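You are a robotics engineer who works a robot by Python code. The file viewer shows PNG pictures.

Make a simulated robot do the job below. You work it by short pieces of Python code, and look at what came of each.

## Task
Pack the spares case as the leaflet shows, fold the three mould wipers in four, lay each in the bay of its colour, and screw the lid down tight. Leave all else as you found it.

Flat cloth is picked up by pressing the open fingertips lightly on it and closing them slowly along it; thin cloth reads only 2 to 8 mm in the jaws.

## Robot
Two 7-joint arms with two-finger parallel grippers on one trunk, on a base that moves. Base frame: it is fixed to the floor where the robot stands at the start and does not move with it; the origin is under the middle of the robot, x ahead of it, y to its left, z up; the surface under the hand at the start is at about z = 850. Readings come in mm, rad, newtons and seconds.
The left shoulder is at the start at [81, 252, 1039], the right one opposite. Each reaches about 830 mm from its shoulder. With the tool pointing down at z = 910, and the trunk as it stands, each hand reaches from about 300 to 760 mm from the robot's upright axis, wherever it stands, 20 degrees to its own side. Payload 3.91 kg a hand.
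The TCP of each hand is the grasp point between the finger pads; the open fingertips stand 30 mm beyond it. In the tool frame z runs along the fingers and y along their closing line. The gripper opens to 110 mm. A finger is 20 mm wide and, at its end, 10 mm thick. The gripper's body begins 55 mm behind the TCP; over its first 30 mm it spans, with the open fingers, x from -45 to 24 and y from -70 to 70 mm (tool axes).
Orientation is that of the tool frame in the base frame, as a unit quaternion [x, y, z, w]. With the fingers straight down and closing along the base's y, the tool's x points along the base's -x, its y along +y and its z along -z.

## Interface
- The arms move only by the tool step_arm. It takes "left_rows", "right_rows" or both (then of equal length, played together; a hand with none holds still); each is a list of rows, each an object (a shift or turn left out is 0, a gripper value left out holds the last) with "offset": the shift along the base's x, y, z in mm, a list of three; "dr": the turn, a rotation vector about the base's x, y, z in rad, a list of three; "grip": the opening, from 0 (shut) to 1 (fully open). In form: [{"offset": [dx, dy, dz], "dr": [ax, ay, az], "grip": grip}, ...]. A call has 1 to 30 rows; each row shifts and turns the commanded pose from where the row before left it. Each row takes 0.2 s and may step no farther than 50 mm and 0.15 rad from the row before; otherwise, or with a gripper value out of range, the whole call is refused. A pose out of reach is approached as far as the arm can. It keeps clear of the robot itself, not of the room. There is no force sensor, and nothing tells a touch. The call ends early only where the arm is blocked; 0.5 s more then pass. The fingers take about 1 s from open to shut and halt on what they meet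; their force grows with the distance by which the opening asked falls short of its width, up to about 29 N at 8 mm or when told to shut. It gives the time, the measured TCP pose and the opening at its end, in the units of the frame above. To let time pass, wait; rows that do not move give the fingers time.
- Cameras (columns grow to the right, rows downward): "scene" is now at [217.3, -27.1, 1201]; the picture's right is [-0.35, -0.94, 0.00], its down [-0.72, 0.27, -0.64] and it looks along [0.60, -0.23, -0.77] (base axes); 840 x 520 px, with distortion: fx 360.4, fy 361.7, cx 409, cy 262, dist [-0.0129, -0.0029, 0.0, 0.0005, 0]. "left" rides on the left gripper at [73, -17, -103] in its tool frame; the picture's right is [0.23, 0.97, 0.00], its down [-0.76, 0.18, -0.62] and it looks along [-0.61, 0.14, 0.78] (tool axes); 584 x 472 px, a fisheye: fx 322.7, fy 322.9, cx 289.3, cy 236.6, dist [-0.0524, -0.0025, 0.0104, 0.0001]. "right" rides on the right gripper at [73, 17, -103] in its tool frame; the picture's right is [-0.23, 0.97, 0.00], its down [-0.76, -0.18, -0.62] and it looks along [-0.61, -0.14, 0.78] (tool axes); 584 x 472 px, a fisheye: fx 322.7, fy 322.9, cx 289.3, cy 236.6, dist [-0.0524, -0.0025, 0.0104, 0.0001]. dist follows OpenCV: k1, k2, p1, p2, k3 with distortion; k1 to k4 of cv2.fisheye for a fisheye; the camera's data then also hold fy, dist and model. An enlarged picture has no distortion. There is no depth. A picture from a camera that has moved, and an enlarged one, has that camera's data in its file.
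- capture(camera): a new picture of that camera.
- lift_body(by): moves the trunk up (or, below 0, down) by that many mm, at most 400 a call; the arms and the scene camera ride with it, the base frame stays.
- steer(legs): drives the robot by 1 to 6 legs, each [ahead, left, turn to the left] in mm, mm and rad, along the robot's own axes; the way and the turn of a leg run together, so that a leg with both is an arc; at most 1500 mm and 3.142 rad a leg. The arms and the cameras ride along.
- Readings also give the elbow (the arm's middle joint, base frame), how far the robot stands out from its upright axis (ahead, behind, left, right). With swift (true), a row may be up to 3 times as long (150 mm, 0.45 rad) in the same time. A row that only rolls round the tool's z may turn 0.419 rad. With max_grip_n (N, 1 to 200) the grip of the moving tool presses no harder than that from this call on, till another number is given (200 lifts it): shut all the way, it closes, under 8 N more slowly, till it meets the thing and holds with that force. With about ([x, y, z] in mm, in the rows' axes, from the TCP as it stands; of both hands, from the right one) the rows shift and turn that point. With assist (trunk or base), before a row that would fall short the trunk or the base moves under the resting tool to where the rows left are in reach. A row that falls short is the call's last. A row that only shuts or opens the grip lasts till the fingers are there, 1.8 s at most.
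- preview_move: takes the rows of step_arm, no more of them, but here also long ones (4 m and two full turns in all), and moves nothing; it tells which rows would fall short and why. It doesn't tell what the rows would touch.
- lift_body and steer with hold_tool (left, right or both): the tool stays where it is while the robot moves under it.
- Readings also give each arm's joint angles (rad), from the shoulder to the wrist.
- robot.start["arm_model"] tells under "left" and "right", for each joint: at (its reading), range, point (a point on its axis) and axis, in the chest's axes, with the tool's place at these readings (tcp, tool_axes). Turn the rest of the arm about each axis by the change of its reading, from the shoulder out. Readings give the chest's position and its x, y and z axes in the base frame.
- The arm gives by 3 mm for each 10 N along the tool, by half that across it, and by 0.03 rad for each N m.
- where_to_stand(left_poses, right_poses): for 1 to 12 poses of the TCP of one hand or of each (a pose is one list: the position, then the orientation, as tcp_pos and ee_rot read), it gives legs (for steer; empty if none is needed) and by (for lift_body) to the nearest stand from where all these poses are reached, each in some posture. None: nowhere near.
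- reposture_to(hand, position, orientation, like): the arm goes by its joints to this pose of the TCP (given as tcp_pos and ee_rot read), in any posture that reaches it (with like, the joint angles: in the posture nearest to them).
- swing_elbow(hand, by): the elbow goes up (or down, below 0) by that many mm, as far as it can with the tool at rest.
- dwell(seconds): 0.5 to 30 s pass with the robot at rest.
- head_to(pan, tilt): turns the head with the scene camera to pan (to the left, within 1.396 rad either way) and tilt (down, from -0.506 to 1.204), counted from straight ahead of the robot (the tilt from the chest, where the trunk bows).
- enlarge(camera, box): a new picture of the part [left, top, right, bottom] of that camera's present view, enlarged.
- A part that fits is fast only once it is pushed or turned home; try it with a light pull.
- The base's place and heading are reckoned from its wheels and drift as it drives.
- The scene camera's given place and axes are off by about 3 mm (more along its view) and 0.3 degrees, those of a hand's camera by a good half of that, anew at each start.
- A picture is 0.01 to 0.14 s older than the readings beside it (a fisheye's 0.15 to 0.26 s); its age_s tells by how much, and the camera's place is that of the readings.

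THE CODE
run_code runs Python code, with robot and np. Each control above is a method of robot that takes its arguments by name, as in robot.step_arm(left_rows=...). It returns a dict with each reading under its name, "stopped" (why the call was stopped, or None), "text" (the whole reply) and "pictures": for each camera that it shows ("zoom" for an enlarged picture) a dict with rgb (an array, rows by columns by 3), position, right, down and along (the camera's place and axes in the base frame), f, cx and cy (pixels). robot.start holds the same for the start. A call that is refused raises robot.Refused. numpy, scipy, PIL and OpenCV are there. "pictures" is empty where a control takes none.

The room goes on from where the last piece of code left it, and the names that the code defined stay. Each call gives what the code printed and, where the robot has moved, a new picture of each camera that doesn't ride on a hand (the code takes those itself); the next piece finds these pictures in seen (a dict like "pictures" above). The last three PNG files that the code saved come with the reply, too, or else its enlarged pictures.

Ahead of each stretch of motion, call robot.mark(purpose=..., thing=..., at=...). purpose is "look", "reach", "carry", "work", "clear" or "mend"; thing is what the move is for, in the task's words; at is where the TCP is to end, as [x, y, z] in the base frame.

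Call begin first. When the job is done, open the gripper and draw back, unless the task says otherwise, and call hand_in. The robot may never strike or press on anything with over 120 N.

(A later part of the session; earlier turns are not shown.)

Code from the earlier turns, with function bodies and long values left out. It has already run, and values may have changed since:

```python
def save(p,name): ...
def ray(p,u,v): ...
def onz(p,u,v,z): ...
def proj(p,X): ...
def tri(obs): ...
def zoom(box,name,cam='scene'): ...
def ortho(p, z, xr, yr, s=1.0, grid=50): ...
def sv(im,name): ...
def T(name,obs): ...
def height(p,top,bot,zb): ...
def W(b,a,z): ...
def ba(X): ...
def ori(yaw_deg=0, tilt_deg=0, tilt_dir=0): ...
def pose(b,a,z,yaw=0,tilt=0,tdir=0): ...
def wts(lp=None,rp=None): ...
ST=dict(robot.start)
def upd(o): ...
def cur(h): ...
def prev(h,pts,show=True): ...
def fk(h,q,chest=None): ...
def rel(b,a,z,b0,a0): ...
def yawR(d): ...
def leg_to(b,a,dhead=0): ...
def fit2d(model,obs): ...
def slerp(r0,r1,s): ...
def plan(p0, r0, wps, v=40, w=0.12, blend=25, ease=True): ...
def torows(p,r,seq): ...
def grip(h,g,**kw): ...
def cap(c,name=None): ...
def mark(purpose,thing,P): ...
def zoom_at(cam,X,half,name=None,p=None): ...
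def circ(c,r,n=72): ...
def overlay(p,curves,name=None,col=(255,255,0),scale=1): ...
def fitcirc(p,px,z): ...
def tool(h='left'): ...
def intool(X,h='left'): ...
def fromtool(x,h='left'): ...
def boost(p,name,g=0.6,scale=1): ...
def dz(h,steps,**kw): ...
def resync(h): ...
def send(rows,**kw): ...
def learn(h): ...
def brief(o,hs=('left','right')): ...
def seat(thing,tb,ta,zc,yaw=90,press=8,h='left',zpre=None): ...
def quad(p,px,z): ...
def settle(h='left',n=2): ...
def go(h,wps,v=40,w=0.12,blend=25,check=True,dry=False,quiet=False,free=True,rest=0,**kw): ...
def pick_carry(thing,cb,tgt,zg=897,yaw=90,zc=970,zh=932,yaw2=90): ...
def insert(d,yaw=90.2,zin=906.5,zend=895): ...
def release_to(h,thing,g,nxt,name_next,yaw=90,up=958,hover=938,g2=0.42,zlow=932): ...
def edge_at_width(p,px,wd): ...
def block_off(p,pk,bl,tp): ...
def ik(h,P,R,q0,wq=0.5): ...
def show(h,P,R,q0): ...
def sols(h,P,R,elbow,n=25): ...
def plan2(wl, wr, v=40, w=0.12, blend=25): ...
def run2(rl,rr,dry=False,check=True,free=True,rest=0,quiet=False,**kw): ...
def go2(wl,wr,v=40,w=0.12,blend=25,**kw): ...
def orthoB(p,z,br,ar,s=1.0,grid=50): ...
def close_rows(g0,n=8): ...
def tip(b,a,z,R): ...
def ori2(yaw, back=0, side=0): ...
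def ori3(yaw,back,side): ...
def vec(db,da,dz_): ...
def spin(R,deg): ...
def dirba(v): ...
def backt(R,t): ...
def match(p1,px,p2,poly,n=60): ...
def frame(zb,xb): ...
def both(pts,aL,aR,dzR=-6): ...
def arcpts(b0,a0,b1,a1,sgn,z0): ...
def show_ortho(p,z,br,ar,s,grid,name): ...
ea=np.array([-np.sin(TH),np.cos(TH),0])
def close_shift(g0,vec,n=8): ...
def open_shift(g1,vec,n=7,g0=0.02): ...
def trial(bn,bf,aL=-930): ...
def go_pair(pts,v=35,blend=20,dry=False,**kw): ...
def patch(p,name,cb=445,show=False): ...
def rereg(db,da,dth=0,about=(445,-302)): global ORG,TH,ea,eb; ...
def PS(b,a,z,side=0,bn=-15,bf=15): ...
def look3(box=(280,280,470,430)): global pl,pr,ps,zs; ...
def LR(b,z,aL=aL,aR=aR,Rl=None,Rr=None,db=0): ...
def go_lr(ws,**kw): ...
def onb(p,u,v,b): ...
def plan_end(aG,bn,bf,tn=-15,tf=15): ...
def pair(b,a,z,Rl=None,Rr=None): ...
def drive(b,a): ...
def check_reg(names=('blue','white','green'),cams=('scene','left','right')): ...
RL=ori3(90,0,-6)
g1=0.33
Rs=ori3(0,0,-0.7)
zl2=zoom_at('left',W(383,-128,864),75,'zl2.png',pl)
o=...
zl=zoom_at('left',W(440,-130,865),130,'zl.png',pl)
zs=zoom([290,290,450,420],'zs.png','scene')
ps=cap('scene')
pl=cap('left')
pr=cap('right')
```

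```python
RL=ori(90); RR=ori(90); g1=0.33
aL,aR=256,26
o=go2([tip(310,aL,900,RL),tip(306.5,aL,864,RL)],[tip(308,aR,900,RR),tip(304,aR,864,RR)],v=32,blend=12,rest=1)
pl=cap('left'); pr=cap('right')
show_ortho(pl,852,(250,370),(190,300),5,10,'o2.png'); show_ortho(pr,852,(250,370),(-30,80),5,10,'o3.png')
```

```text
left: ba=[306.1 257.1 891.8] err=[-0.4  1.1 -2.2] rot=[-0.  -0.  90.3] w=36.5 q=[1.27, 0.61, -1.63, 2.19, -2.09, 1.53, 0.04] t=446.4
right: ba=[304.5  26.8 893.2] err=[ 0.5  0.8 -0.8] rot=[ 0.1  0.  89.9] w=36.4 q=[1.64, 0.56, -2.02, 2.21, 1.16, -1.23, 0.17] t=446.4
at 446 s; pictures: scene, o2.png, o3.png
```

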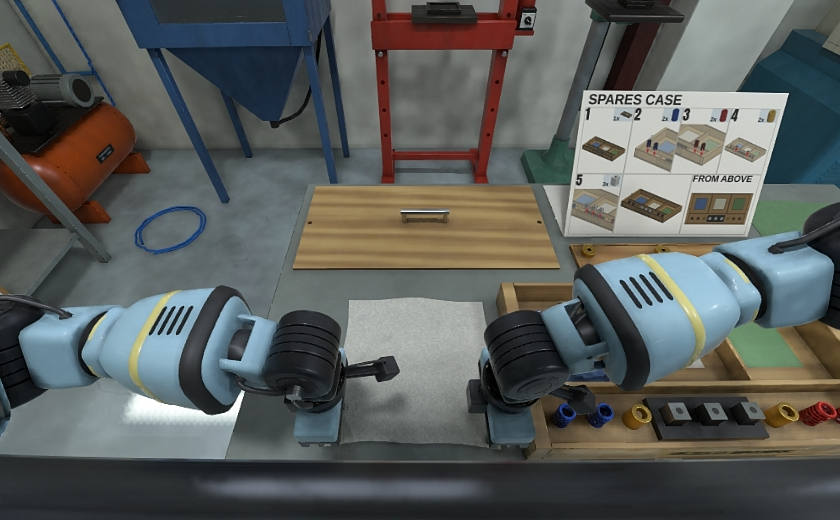

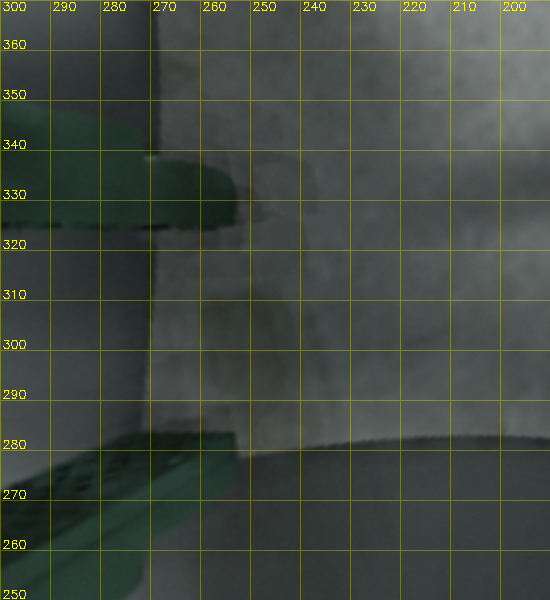

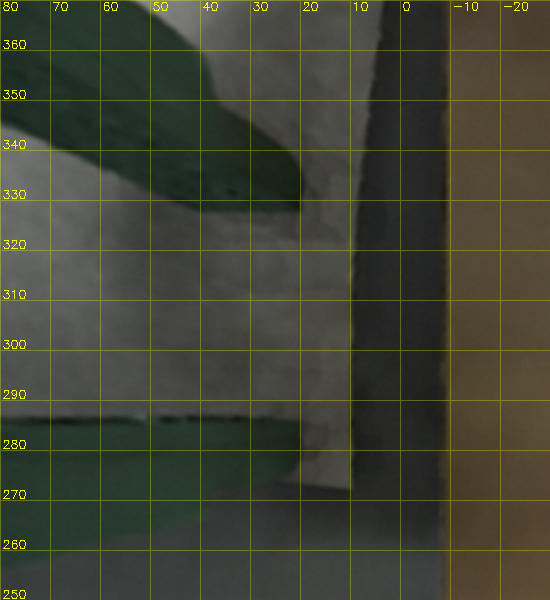

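```python
o=go2([tip(306.5,aL,848.7,RL)],[tip(304,aR,848.7,RR)],v=8,blend=1,free=False,check=False,quiet=True,rest=1)
o=run2(close_rows(g1),close_rows(g1),check=False,free=False,rest=1)
assert ST['left_width']>1 and ST['right_width']>1
def LR(b,z,aL_=None,aR_=None,Rl=None,Rr=None,db=0): return tip(b,aL if aL_ is None else aL_,z,Rl or RL),tip(b+db,aR if aR_ is None else aR_,z,Rr or RR)
aL,aR=257,30
mark('work','white wiper',tip(425,143,853,RL)[0])
o=go_lr([LR(310,880,256,27),LR(335,990),LR(342,1088)],v=32,blend=20,rest=2)
z3=zoom([300,250,560,430],'z3.png','scene')
```

```text
left: ba=[306.4 256.4 881.6] err=[-0.1  0.4  2.9] rot=[-0.3  0.2 89.8] w=2.6 q=[1.26, 0.61, -1.64, 2.17, -2.12, 1.51, 0.02] t=450.9
right: ba=[303.9  27.5 881.2] err=[-0.1  1.5  2.5] rot=[-0.1 -0.5 90.4] w=2.7 q=[1.61, 0.55, -2.04, 2.19, 1.12, -1.22, 0.17] t=450.9
left: ba=[ 344.   258.  1119.3] err=[2.  1.  1.3] rot=[-0.1  0.1 89.9] w=2.6 q=[1.75, 0.6, -1.33, 2.21, -1.44, 1.76, 0.05] t=453.3
right: ba=[ 343.2   29.5 1117.9] err=[ 1.2 -0.5 -0.1] rot=[ 0.  -0.4 90.3] w=2.7 q=[2.06, 0.62, -1.67, 2.21, 1.8, -1.48, -0.01] t=453.3
at 454 s; pictures: scene, z3.png
```

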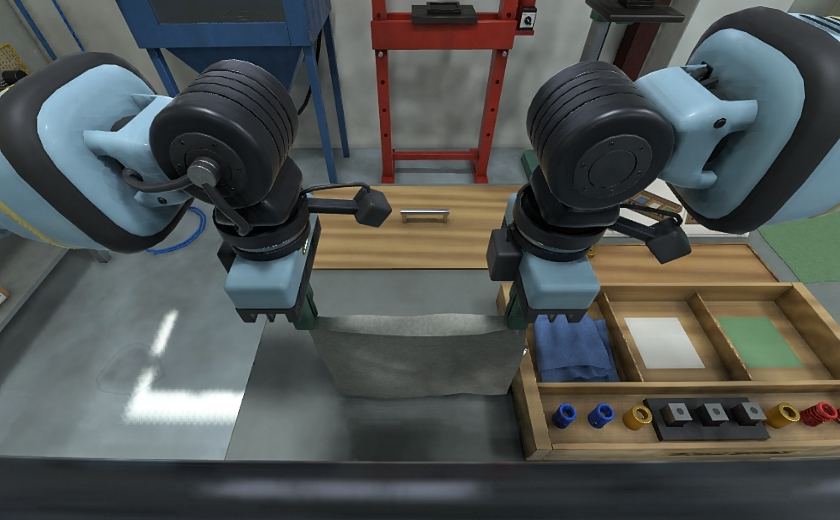

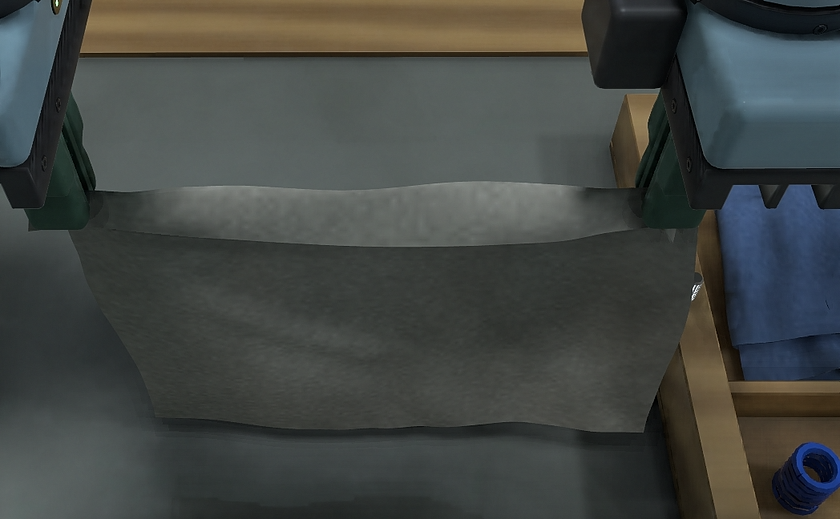

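```python
for nm,u,v in (('BL',155,417),('BR',643,432),('mid',400,428)): print(nm,onb(z3,u,v,345),onb(z3,u,v,352))
o=go_lr([LR(352,1070),LR(392,1040),LR(450,1005),LR(500,980)],v=24,blend=15,rest=1)
pl=cap('left'); pr=cap('right'); z3=zoom([310,270,540,412],'z3.png','scene'); show_ortho(z3,852,(330,580),(-20,310),2.5,20,'o1.png')
show_ortho(pl,852,(340,480),(200,300),4,10,'o2.png'); show_ortho(pr,852,(340,480),(-20,80),4,10,'o3.png')
```

```text
BL [345.  255.7 867.4] [352.  259.2 849.3]
BR [345.  -13.2 843. ] [352.  -18.4 824. ]
mid [345.  122.8 850.3] [352.  122.  831.5]
left: ba=[ 498.4  255.6 1010. ] err=[-1.6 -1.4  0. ] rot=[-0.1 -0.  89.8] w=2.6 q=[1.59, 0.48, -1.47, 1.62, -1.72, 1.6, -0.44] t=458.9
right: ba=[ 498.1   31.2 1008.8] err=[-1.9  1.2 -1.2] rot=[-0.4  0.1 90.3] w=2.7 q=[1.82, 0.46, -1.79, 1.61, 1.61, -1.38, -0.44] t=458.9
at 459 s; pictures: scene, o1.png, o2.png, o3.png
```

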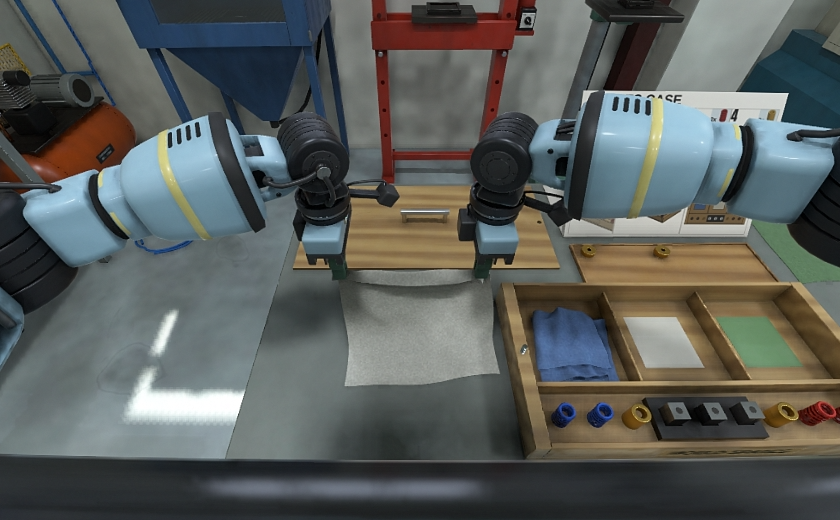

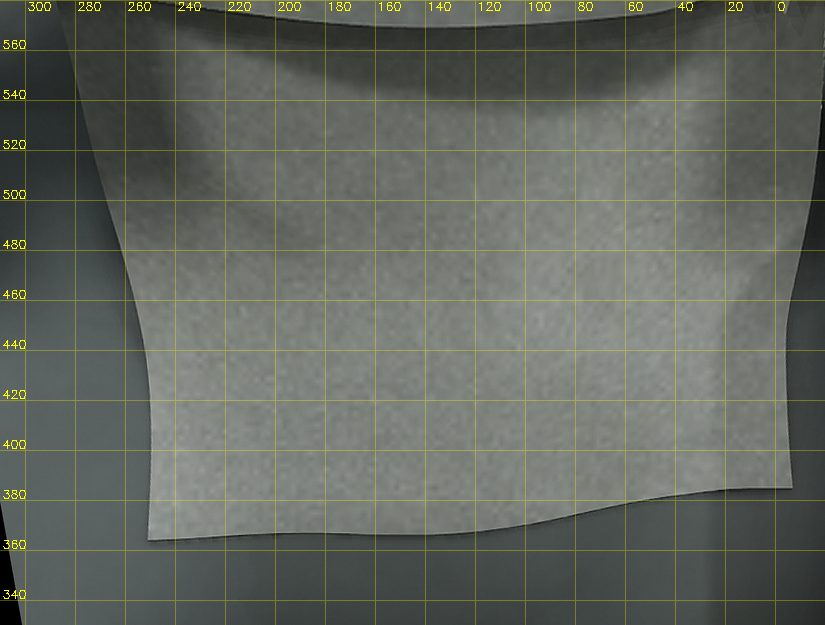

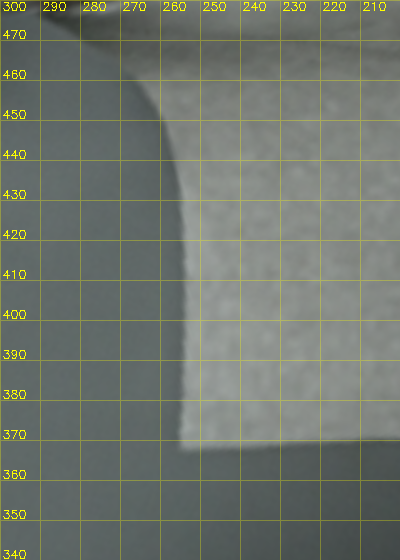

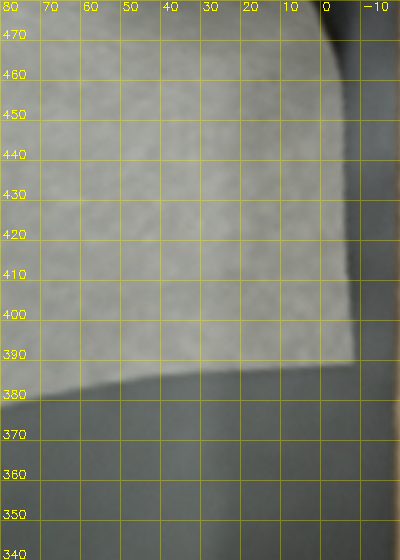

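```python
def fold_frame(BL,BR):
    BL,BR=np.array(BL,float),np.array(BR,float); v=(BL-BR)/np.linalg.norm(BL-BR); u=np.array([v[1],-v[0]])
    return BL,BR,u,v,np.degrees(np.arctan2(u[1],u[0]))
BL,BR,u,v,yw=fold_frame((367.5,255),(388,-8)); print(u,v,yw)
Rq=ori2(90+yw,0.7)
def FL(x,z,inL=16,inR=16.5,dR=2):
    pL=BL+u*x-v*inL; pR=BR+u*(x+dR)+v*inR
    return tip(pL[0],pL[1],z,Rq),tip(pR[0],pR[1],z,Rq)
ws=[FL(131,956,dR=0),FL(129,933,dR=0),FL(98,925),FL(68,901),FL(53,876)]
print([ba(w[0][0]).round(0) for w in ws],[ba(w[1][0]).round(0) for w in ws])
o=go_lr(ws,v=20,blend=12,rest=1)
pl=cap('left'); pr=cap('right'); z3=zoom([310,290,540,432],'z3.png','scene'); show_ortho(z3,852,(330,580),(-20,310),2.5,20,'o1.png')
show_ortho(pl,853,(340,540),(180,300),3,10,'o2.png'); show_ortho(pr,853,(340,540),(-30,90),3,10,'o3.png')
```

```text
[1.  0.1] [-0.1  1. ] 4.45700893373619
[array([500., 249., 986.]), array([498., 249., 963.]), array([467., 247., 955.]), array([437., 244., 931.]), array([422., 243., 906.])] [array([518.,  19., 986.]), array([516.,  18., 963.]), array([487.,  16., 955.]), array([457.,  14., 931.]), array([442.,  13., 906.])]
left: ba=[421.  243.8 905.9] err=[-0.9  0.7 -0.1] rot=[ 0.6  0.7 94.6] w=2.6 q=[1.4, 0.51, -1.58, 1.8, -1.91, 1.47, -0.17] t=461.4
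right: ba=[441.9  14.1 905.9] err=[-0.   1.4 -0.1] rot=[ 0.5  0.4 94.3] w=2.7 q=[1.67, 0.53, -1.92, 1.77, 1.42, -1.21, -0.37] t=461.4
at 463 s; pictures: scene, o1.png, o2.png, o3.png
```

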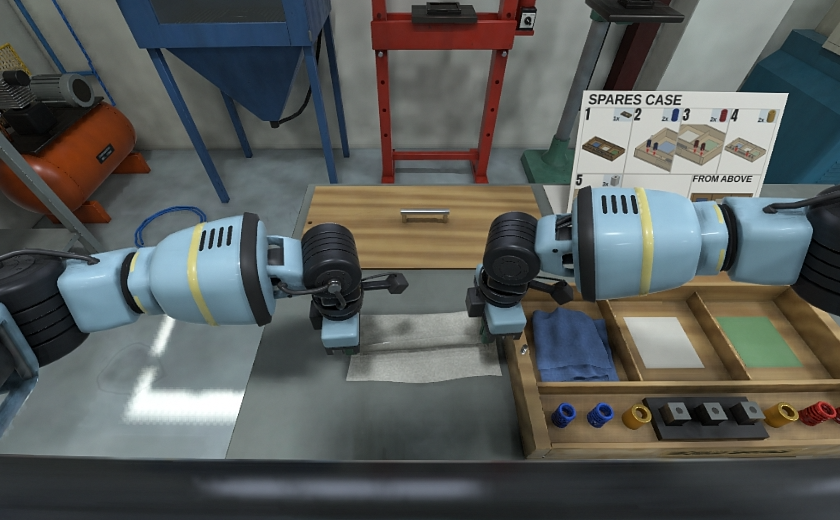

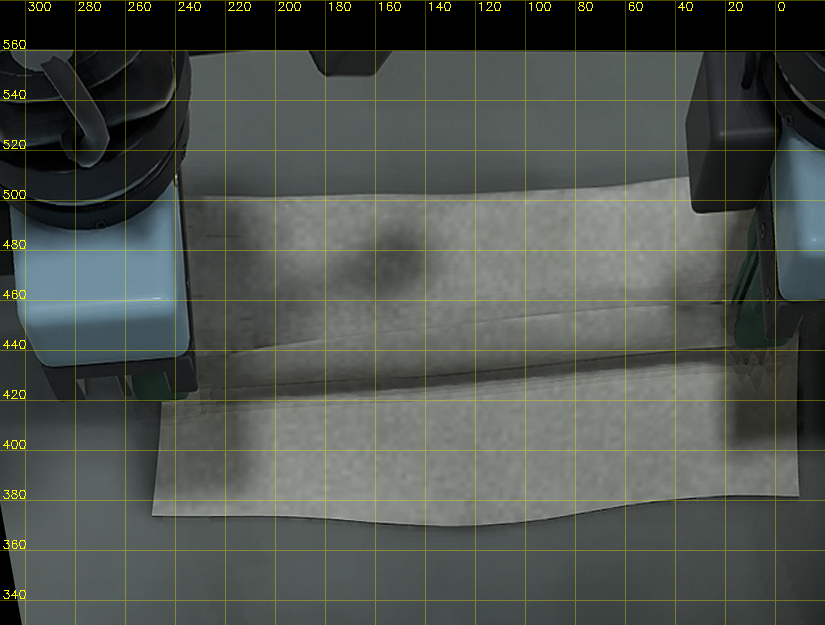

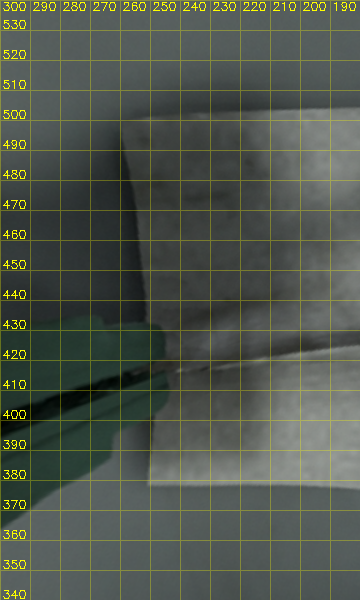

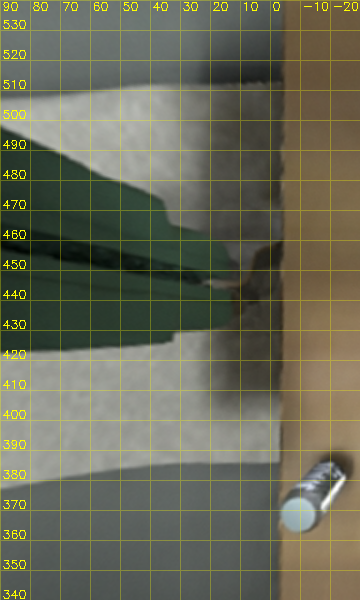

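```python
Rq=ori2(92,0.8)
o=go2([tip(420,239,862,Rq),tip(419.5,238,850.3,Rq)],[tip(431,10.5,862,Rq),tip(430,10,850.3,Rq)],v=9,w=0.1,blend=3,free=False,check=False,rest=1)
uu=W(np.cos(np.radians(2)),np.sin(np.radians(2)),0)-W(0,0,0)
o=run2(open_shift(0.40,-uu*20.5),open_shift(0.40,-uu*20.5),check=False,free=False,rest=1)
pl=cap('left'); pr=cap('right'); z3=zoom([310,290,540,432],'z3.png','scene'); show_ortho(z3,853,(330,580),(-20,310),2.5,20,'o1.png')
z1=zoom_at('left',W(400,238,853),110,'z1.png',pl); z2=zoom_at('right',W(410,10,853),110,'z2.png',pr); boost(z1,'z1.png',0.7); boost(z2,'z2.png',0.7)
```

```text
left: ba=[420.6 239.6 883.7] err=[0.7 1.6 3.4] rot=[ 0.5  0.8 91.9] w=2.6 q=[1.36, 0.48, -1.61, 1.76, -1.94, 1.43, -0.22] t=468.2
right: ba=[429.7  11.3 883.3] err=[-0.7  1.3  3. ] rot=[ 0.7  0.4 92.1] w=2.7 q=[1.62, 0.54, -1.93, 1.78, 1.37, -1.18, -0.31] t=468.2
left: ba=[399.9 236.9 883.2] err=[ 0.5 -0.4  2.9] rot=[ 0.4  0.  91.7] w=44.2 q=[1.36, 0.5, -1.62, 1.84, -1.98, 1.44, -0.15] t=470.2
right: ba=[410.3  10.6 882.4] err=[0.3 1.3 2.1] rot=[ 0.6  0.6 92.1] w=44.3 q=[1.62, 0.56, -1.94, 1.86, 1.33, -1.18, -0.25] t=470.2
at 470 s; pictures: scene, o1.png, z1.png, z2.png
```

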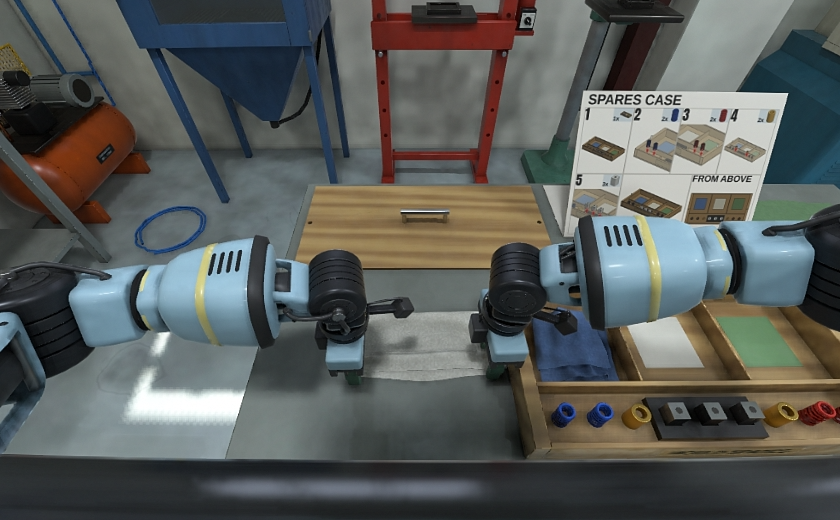

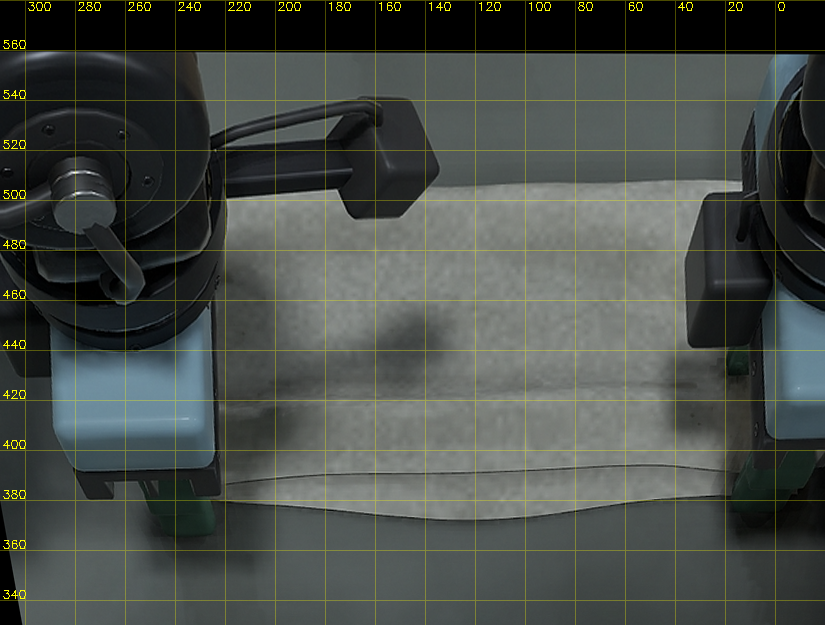

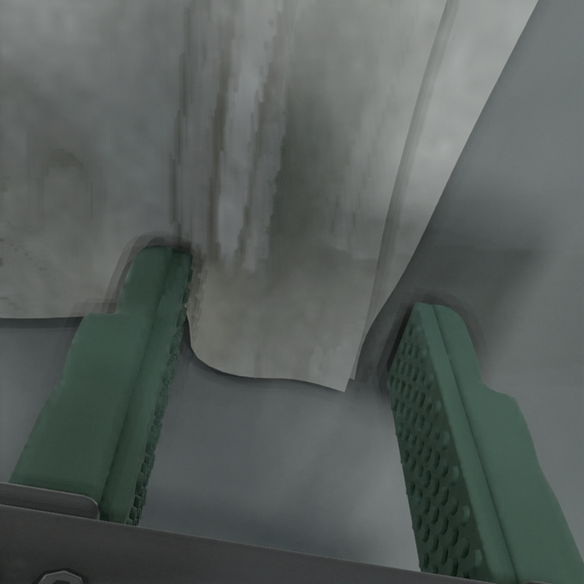

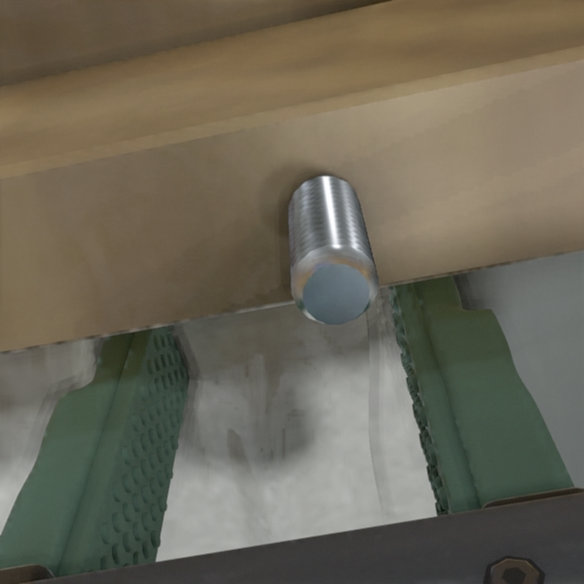

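```python
RN=ori2(0,-15); RF=ori2(180,15); G=0.37
aG=218
wl=[tip(400,237,885,Rq),tip(450,250,925,ori3(130,8,0))+(G,),tip(480,aG+8,910,ori2(172,15)),tip(480,aG,885,RF),tip(480,aG,866,RF)]
wr=[tip(410,11,890,Rq),tip(400,60,935,ori3(50,-8,0))+(G,),tip(403,aG-60,915,ori2(10,-15)),tip(403,aG,885,RN),tip(403,aG,866,RN)]
rl,rr=plan2(wl,wr,v=30,w=0.145,blend=15); print(len(rl))
run2(rl,rr,dry=True)
```

```text
16
16 rows; PREVIEW: every row is in reach
at 470 s; pictures: scene
```

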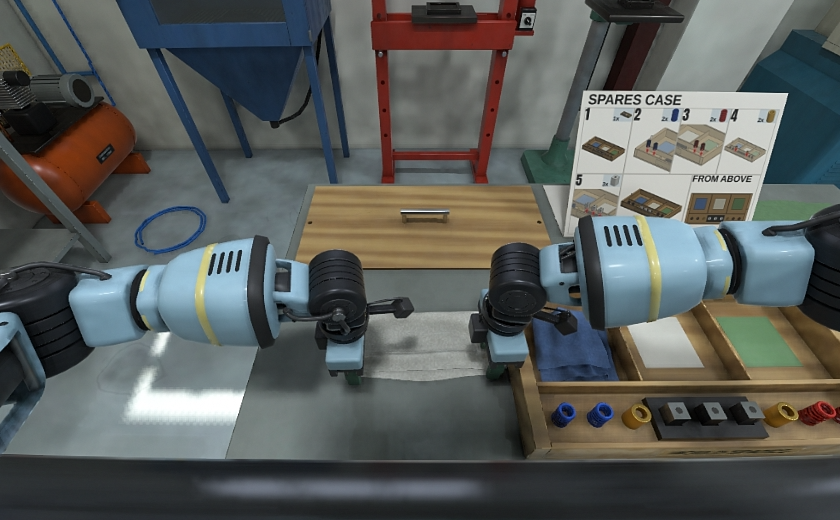

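```python
mark('reach','white wiper',tip(441,aG,852,RN)[0])
o=run2(rl,rr,check=False,rest=1)
pl=cap('left'); pr=cap('right')
show_ortho(pl,854,(340,540),(-20,300),2.5,20,'o2.png'); show_ortho(pr,854,(340,540),(-20,300),2.5,20,'o3.png'); boost(pr,'r.png',0.7)
```

```text
left: ba=[487.5 219.7 895. ] err=[-0.2  1.7  0. ] rot=[ 23.5   3.6 178.3] w=41.0 q=[1.38, 0.26, -1.47, 1.23, -1.7, 1.6, 0.96] t=473.9
right: ba=[395.4 217.6 896.8] err=[ 0.2 -0.4  1.8] rot=[  2.4 -14.6  -0. ] w=40.6 q=[1.48, 0.02, -1.78, 1.64, 1.01, -1.41, 1.73] t=473.9
at 474 s; pictures: scene, o2.png, o3.png, r.png
```

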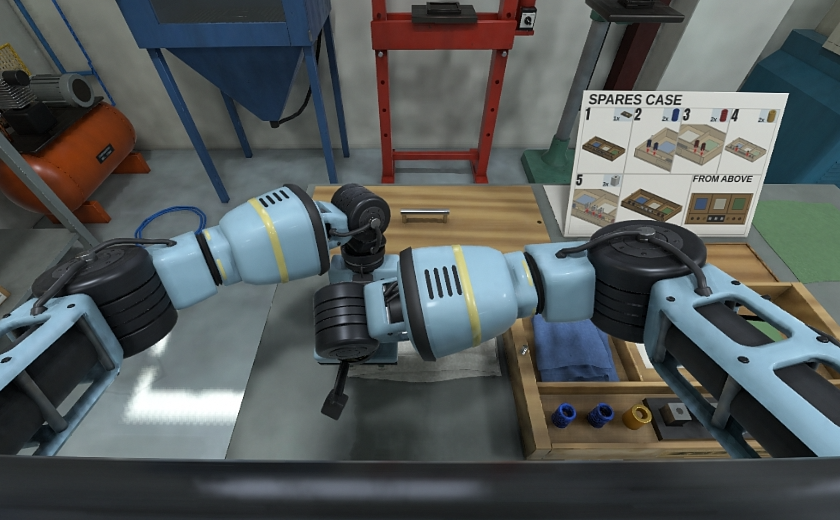

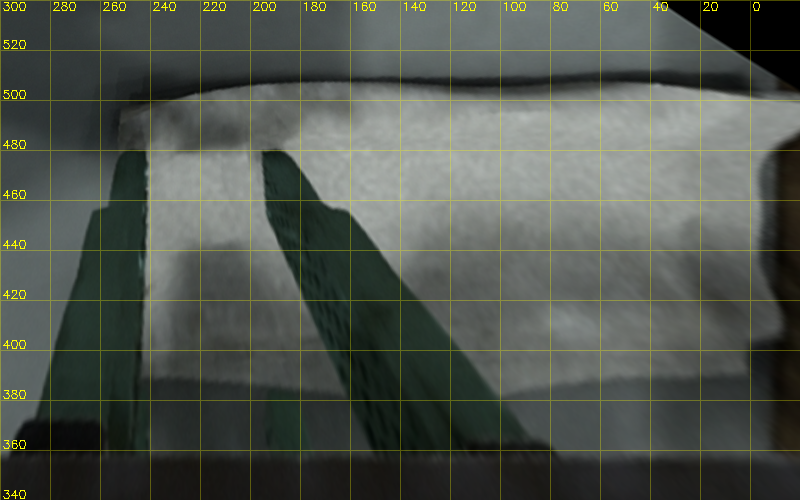

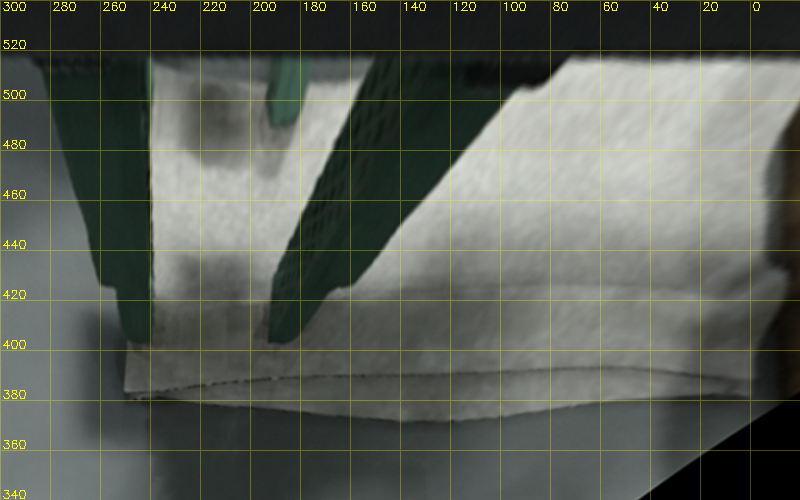

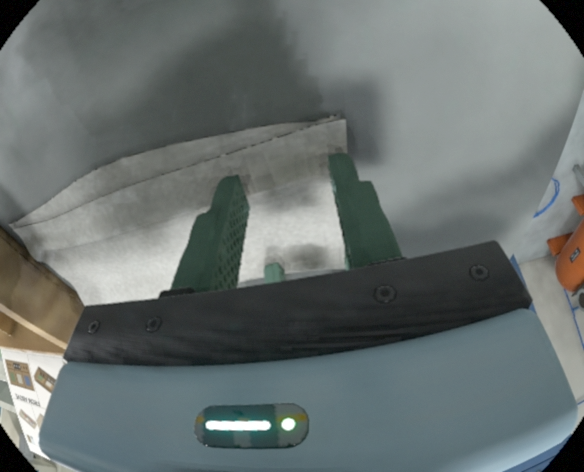

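```python
o=go2([tip(481,217,851.5,RF)],[tip(403,217,851.5,RN)],v=8,blend=1,free=False,check=False,rest=1,quiet=True)
o=run2(close_rows(G),close_rows(G),check=False,free=False,rest=1)
assert ST['left_width']>1.5 and ST['right_width']>1.5
HW=39; LEFTFAR=True
def pair(b,a,z,Rn=None,Rf=None):
    n,f=tip(b-HW,a,z,Rn or RN),tip(b+HW,a,z,Rf or RF)
    return (f,n) if LEFTFAR else (n,f)
mark('carry','white wiper',tip(445,-302,870,RN)[0])
o=go_pair([(442,216,875),(438,195,980),(425,172,1070),(415,165,1138)],v=32,rest=3)
pl=cap('left'); pr=cap('right')
zs=zoom([350,240,470,410],'zs.png','scene'); zl=zoom([220,35,380,190],'zl.png','left'); zr=zoom([190,0,370,185],'zr.png','right')
for z,n in ((zs,'zs.png'),(zl,'zl.png'),(zr,'zr.png')): boost(z,n,0.8)
```

```text
left: ba=[490.1 218.5 884.2] err=[1.3 1.5 3.7] rot=[ -23.5   -3.4 -178.2] w=3.2 q=[1.36, 0.25, -1.47, 1.19, -1.72, 1.58, 0.95] t=477.8
right: ba=[395.3 217.4 883.8] err=[0.  0.4 3.3] rot=[  2.5 -14.9   0.2] w=9.0 q=[1.45, 0.02, -1.8, 1.63, 0.98, -1.4, 1.73] t=477.8
left: ba=[ 462.5  166.3 1167.8] err=[0.8 1.3 0.8] rot=[ -23.5   -3.4 -178.2] w=3.2 q=[1.95, 0.2, -1.52, 1.34, -1.16, 1.79, 1.21] t=480.7
right: ba=[ 368.2  166.4 1166.3] err=[ 0.   1.4 -0.7] rot=[  2.3 -14.8  -0. ] w=8.8 q=[1.94, 0.18, -1.42, 1.96, 1.55, -1.73, 1.76] t=480.7
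at 482 s; pictures: scene, zs.png, zl.png, zr.png
```

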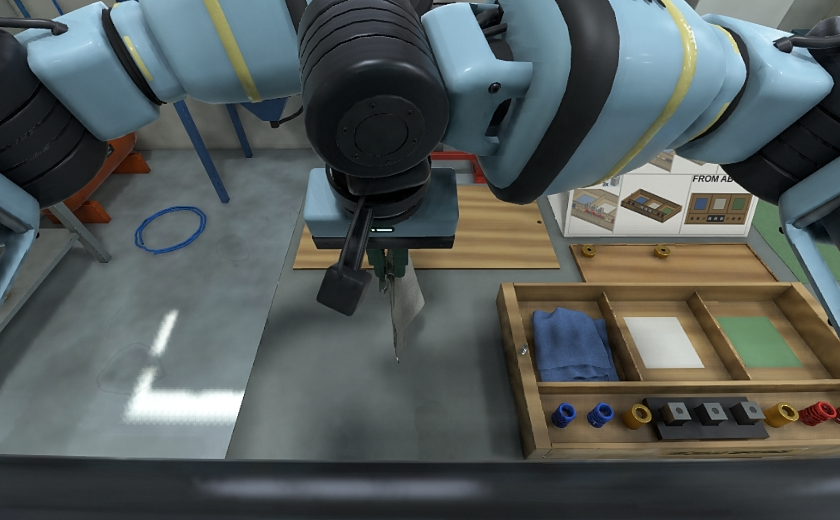

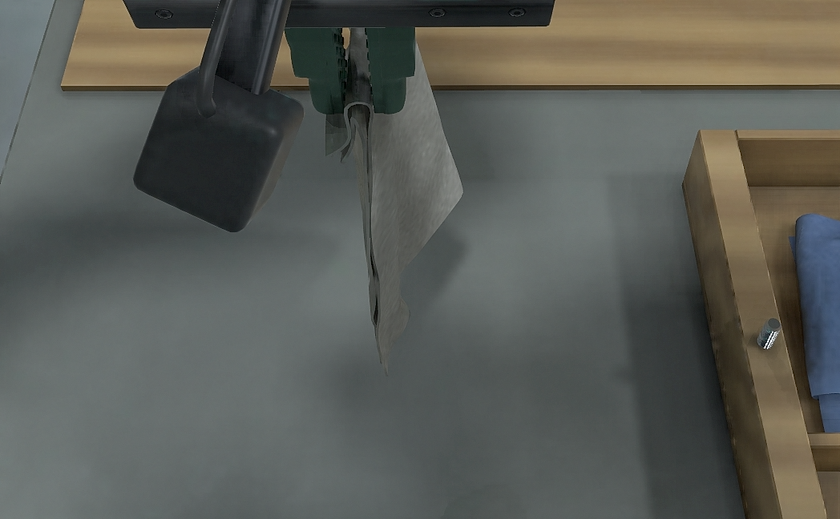

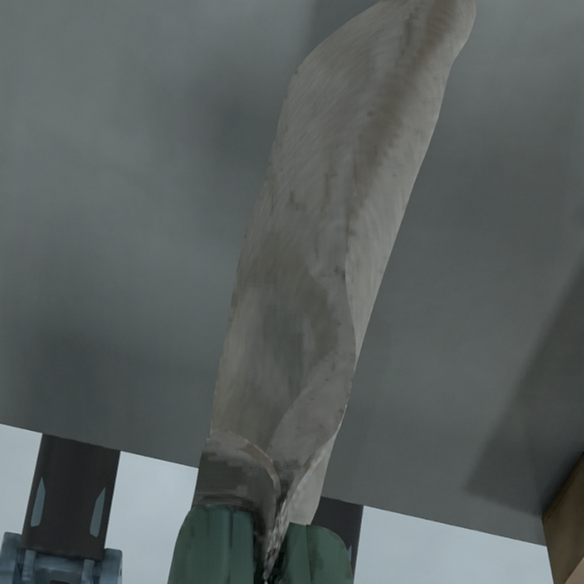

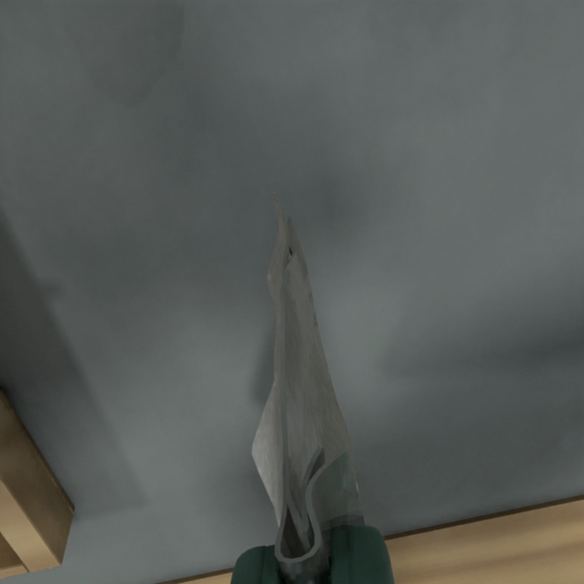

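```python
T('hem corner',[(zs,387,375),(zr,276,196)])
T('fold end',[(zs,463,190),(zr,253,455)])
zl=zoom([240,0,400,150],'zl.png','left'); boost(zl,'zl.png',0.8)
for z in (925,935,945): print(z,'hem',ba(onz(zs,387,375,z)),ba(onz(zr,276,196,z)),'fold',ba(onz(zs,463,190,z)),ba(onz(zr,253,455,z)))
```

```text
hem corner [346.2 207.8 916.7] ba [373.4 160.1 916.7] [0.1, 0.1]
fold end [451.4 183.2 932.5] ba [473.6 119.7 932.5] [0.5, 0.5]
925 hem [369.5 159.8 925. ] [370.8 160.8 925. ] fold [478.3 119.5 925. ] [479.  118.1 925. ]
935 hem [364.7 159.6 935. ] [367.7 161.4 935. ] fold [471.3 120.  935. ] [472.5 120.1 935. ]
945 hem [359.9 159.3 945. ] [364.6 162.1 945. ] fold [464.4 120.5 945. ] [466.1 122.  945. ]
at 482 s; pictures: zl.png
```

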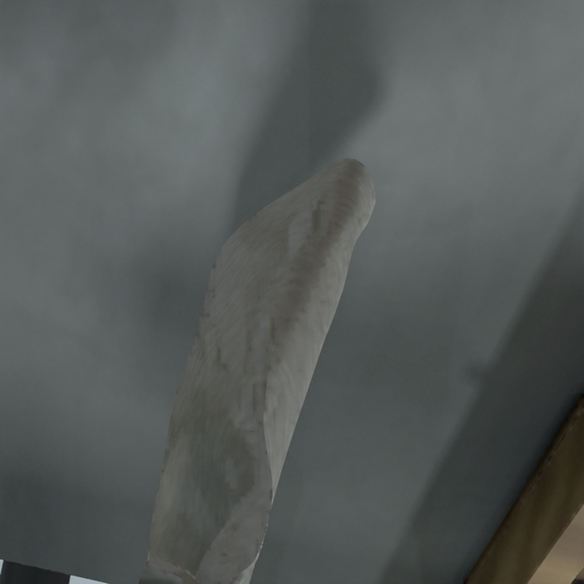

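```python
T('fold end',[(zl,355,158),(zr,253,455)])
T('fold end 2',[(zl,374,190),(zr,253,455)])
T('hem corner',[(zl,222,250),(zr,276,196)])
for z in (915,925,935,945):
    X=onz(zr,276,196,z); print(z,proj(zl,X))
```

```text
fold end [461.9 188.5 915.2] ba [484.8 123.3 915.2] [7.1, 7.1]
fold end 2 [458.  184.5 922.4] ba [480.4 119.9 922.4] [2.3, 2.3]
hem corner [383.3 209.5 797.4] ba [410.4 156.1 797.4] [3.7, 3.7]
915 [[190.7 448.1]]
925 [[186.3 466.8]]
935 [[181.7 485.8]]
945 [[177.1 505.3]]
at 482 s; pictures: none, as the robot has not moved
```

```python
drive(60,-184)
reg=check_reg(('white','green'))
pl=cap('left','l.png'); pr=cap('right','r.png')
```

```text
leg [  43.2 -329.     0. ] None base [  60.  -181.8    0. ]
scene white [ 442.5 -307.5  100.   100.     0.     1. ] [-1.7 -2.8]
scene green [ 441.6 -481.4  100.    99.4    0.4    1. ] [-2.6 -3. ]
left white [ 442.  -306.5  102.   102.     0.     1. ] [-3.5 -4.5]
left green [ 441.2 -480.4  100.2   99.9    0.4    1. ] [-4.3 -4.7]
right white [ 442.5 -308.   100.7  100.4    0.4    1. ] [-3. -6.]
right green [ 441.3 -481.6   99.5   98.9    0.5    1. ] [-4.2 -5.9]
db,da,dth [-2.7 -4.5 -0.3]
at 487 s; pictures: scene, l.png, r.png
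```

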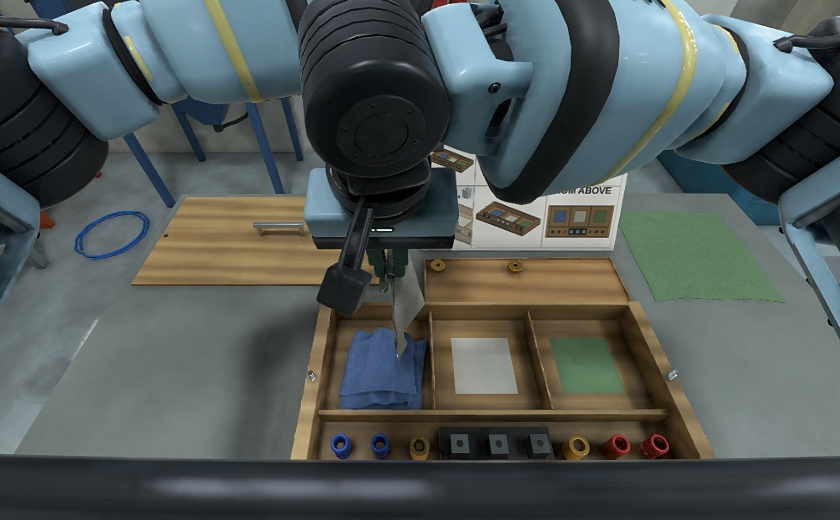

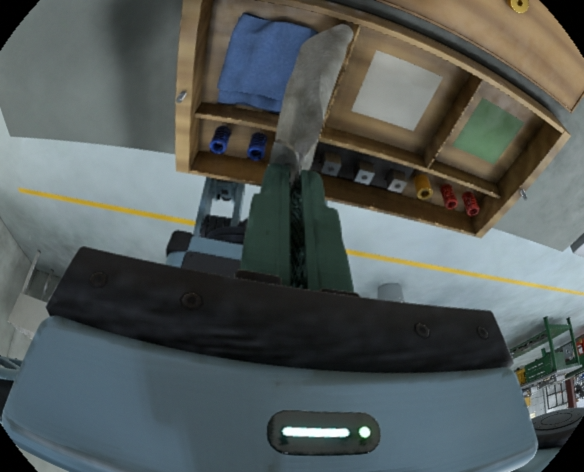

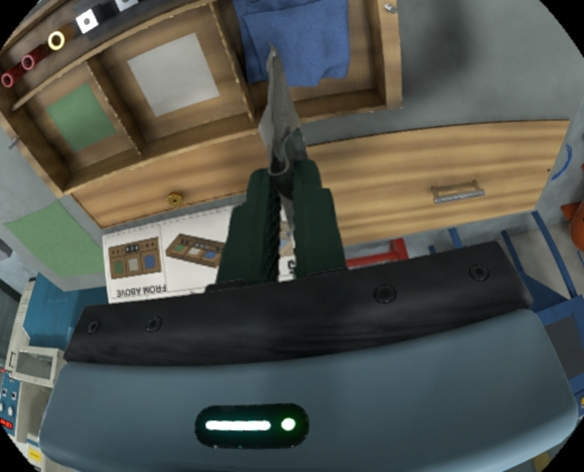

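```python
rereg(*reg); RN=ori2(0,-15); RF=ori2(180,15)
print(ba(cur('left')[0]),ba(cur('right')[0]))
sweep=[PS(444,-157,1092),PS(442,-205,1082),PS(442,-238,1068,-2),PS(442,-268,1053,-5),PS(442,-302,1028,-8),PS(442,-330,1002,-11),PS(442,-344,990,-12)]
back=[PS(442,-368,950,-13),PS(442,-370,928,-13),PS(442,-342,918,-9),PS(442,-315,896,-4),PS(442,-298,877,0.7),PS(442,-294,862,0.7)]
go_pair(sweep+back,v=22,blend=12,dry=True)
```

```text
[ 506.8 -157.  1168.8] [ 412.6 -157.9 1166.4]
21 rows; PREVIEW: every row is in reach
at 487 s; pictures: scene
```

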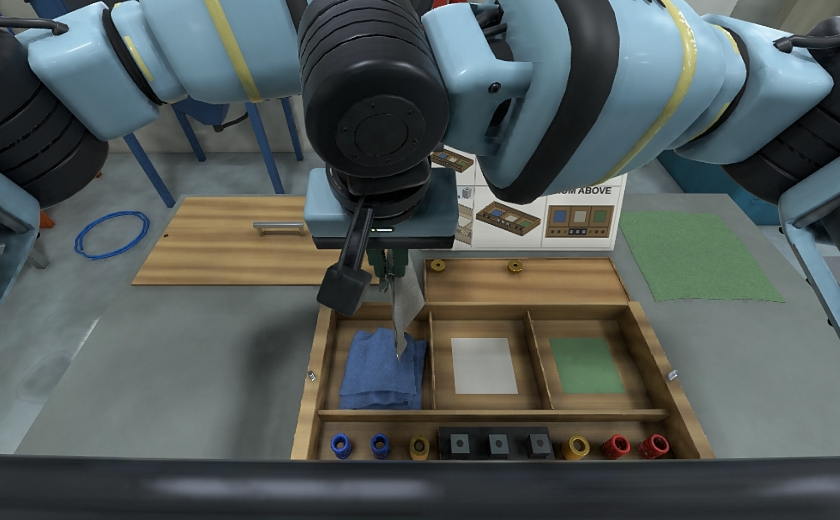

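```python
sweep[0]=PS(443,-153,1084); sweep[1]=PS(442,-205,1080)
mark('work','white wiper',tip(442,-294,864,RN)[0])
o=go_pair(sweep,v=22,blend=8,rest=1)
look3((410,290,570,420)); show_ortho(zs,858,(340,560),(-420,-180),3,20,'o1.png')
```

```text
left: ba=[ 490.3 -338.6 1017.8] err=[ 1.5 -0.7 -0.5] rot=[ 19.5  21.7 176. ] w=3.2 q=[1.66, -0.21, -1.59, 0.99, -1.33, 1.43, 1.14] t=490.3
right: ba=[ 395.6 -338.9 1018.8] err=[ 0.4 -1.   0.5] rot=[ -9.4 -16.4   1.8] w=8.7 q=[1.74, 0.64, -1.74, 2.36, 1.21, -1.7, 1.69] t=490.3
at 491 s; pictures: scene, r.png, zs.png, o1.png
```

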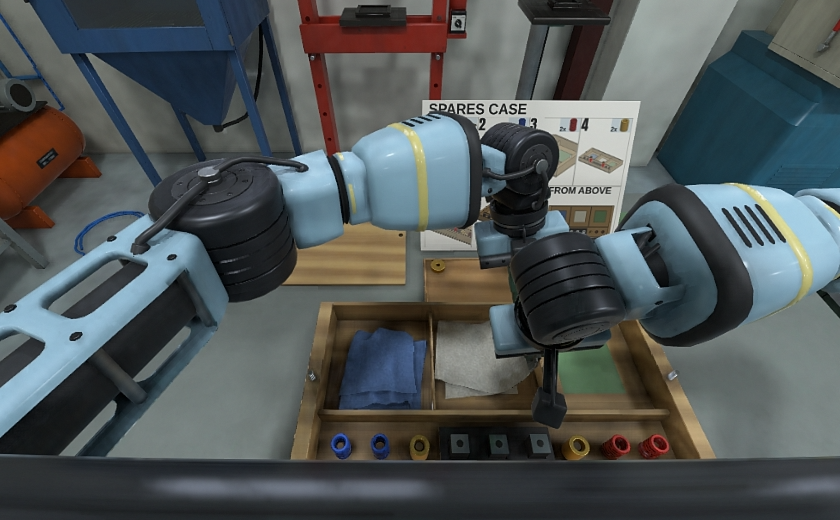

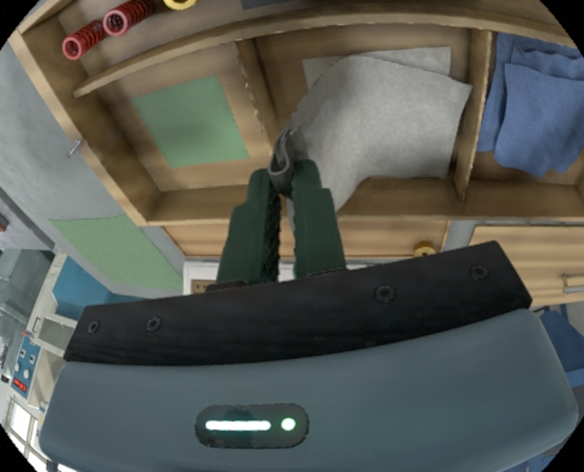

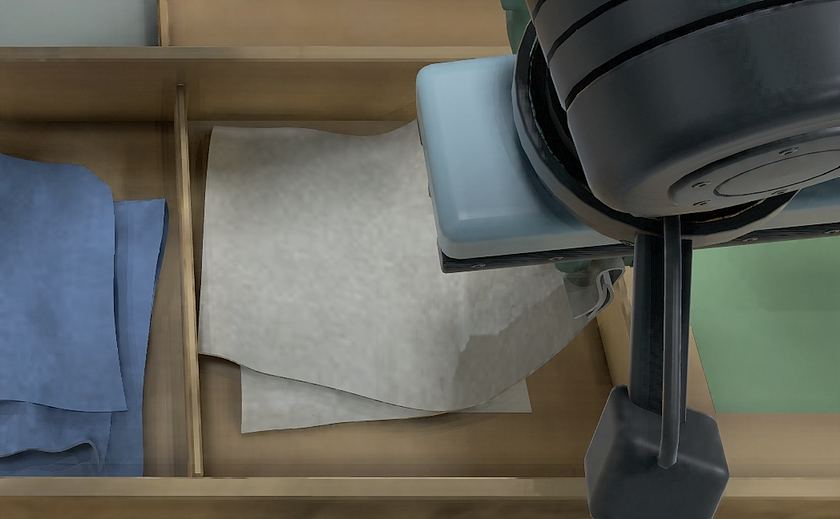

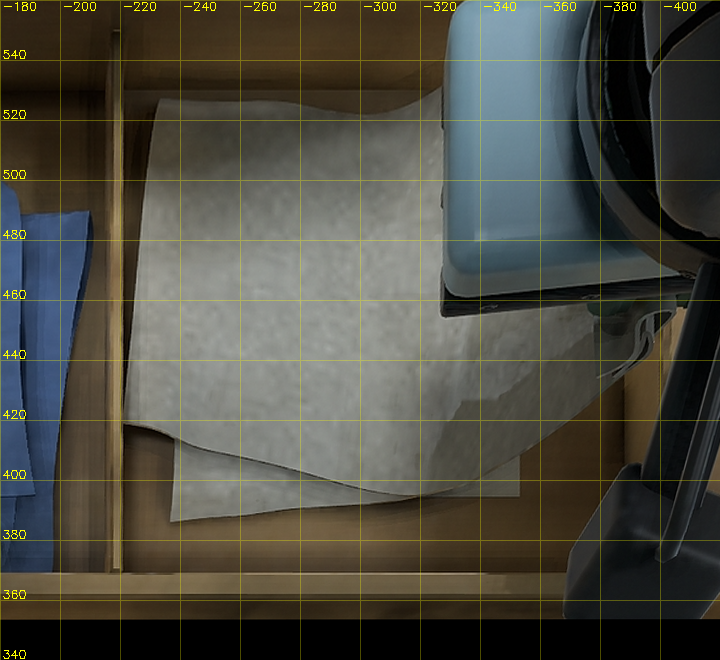

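```python
zr=zoom([330,20,510,200],'zr.png','right'); boost(zr,'zr.png',0.75)
boost(pl,'l.png',0.75)
```

```text
at 491 s; pictures: zr.png, l.png
```

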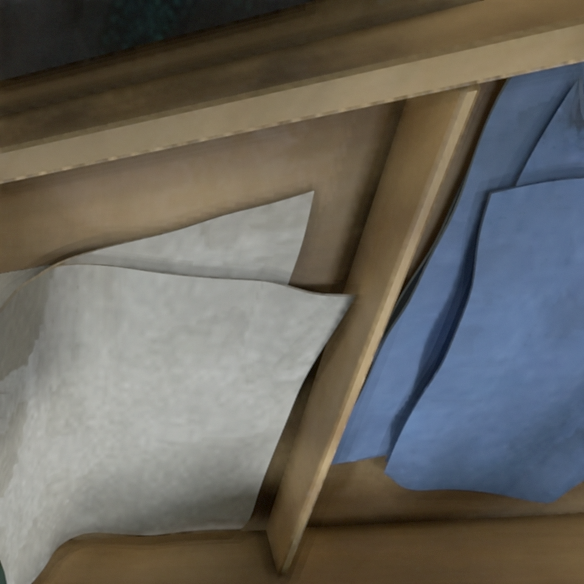

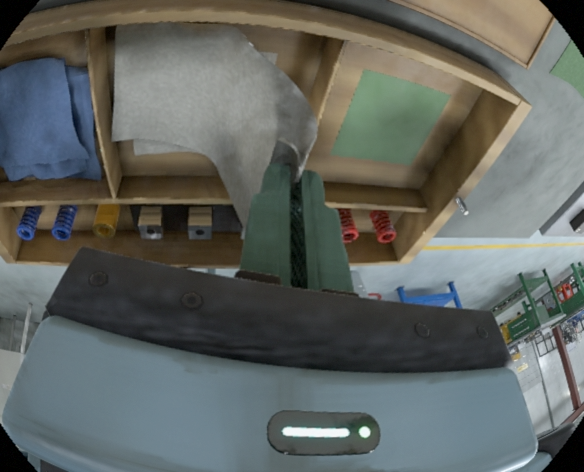

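```python
T('upper',[(zs,198,353),(zr,352,295),(pl,112,141)])
T('lower',[(zs,241,432),(zr,314,191),(pl,134,154)])
T('fold end',[(zs,212,127),(zr,245,528)])
```

```text
upper [ 443.8 -165.1  870. ] ba [ 415. -219.  870.] [1.8, 1.0, 2.1]
lower [ 419.3 -184.9  856.9] ba [ 387.9 -234.9  856.9] [2.1, 0.7, 2.6]
fold end [ 549.1 -162.1  869.4] ba [ 519.7 -231.6  869.4] [0.2, 0.2]
at 491 s; pictures: none, as the robot has not moved
```

```python
o=go_pair([PS(440,-358,989,-13)],v=12,rest=1)
look3((410,290,570,420)); show_ortho(zs,859,(340,560),(-420,-180),3,20,'o1.png')
```

```text
left: ba=[ 486.2 -352.9 1016.5] err=[-0.5 -1.4 -0.7] rot=[ 20.1  23.5 175.5] w=3.2 q=[1.66, -0.25, -1.58, 0.94, -1.32, 1.42, 1.12] t=491.6
right: ba=[ 394.2 -350.9 1016.3] err=[ 1.   0.6 -0.9] rot=[-10.5 -16.6   1.4] w=8.7 q=[1.76, 0.67, -1.76, 2.38, 1.21, -1.7, 1.69] t=491.6
at 492 s; pictures: scene, r.png, zs.png, o1.png
```

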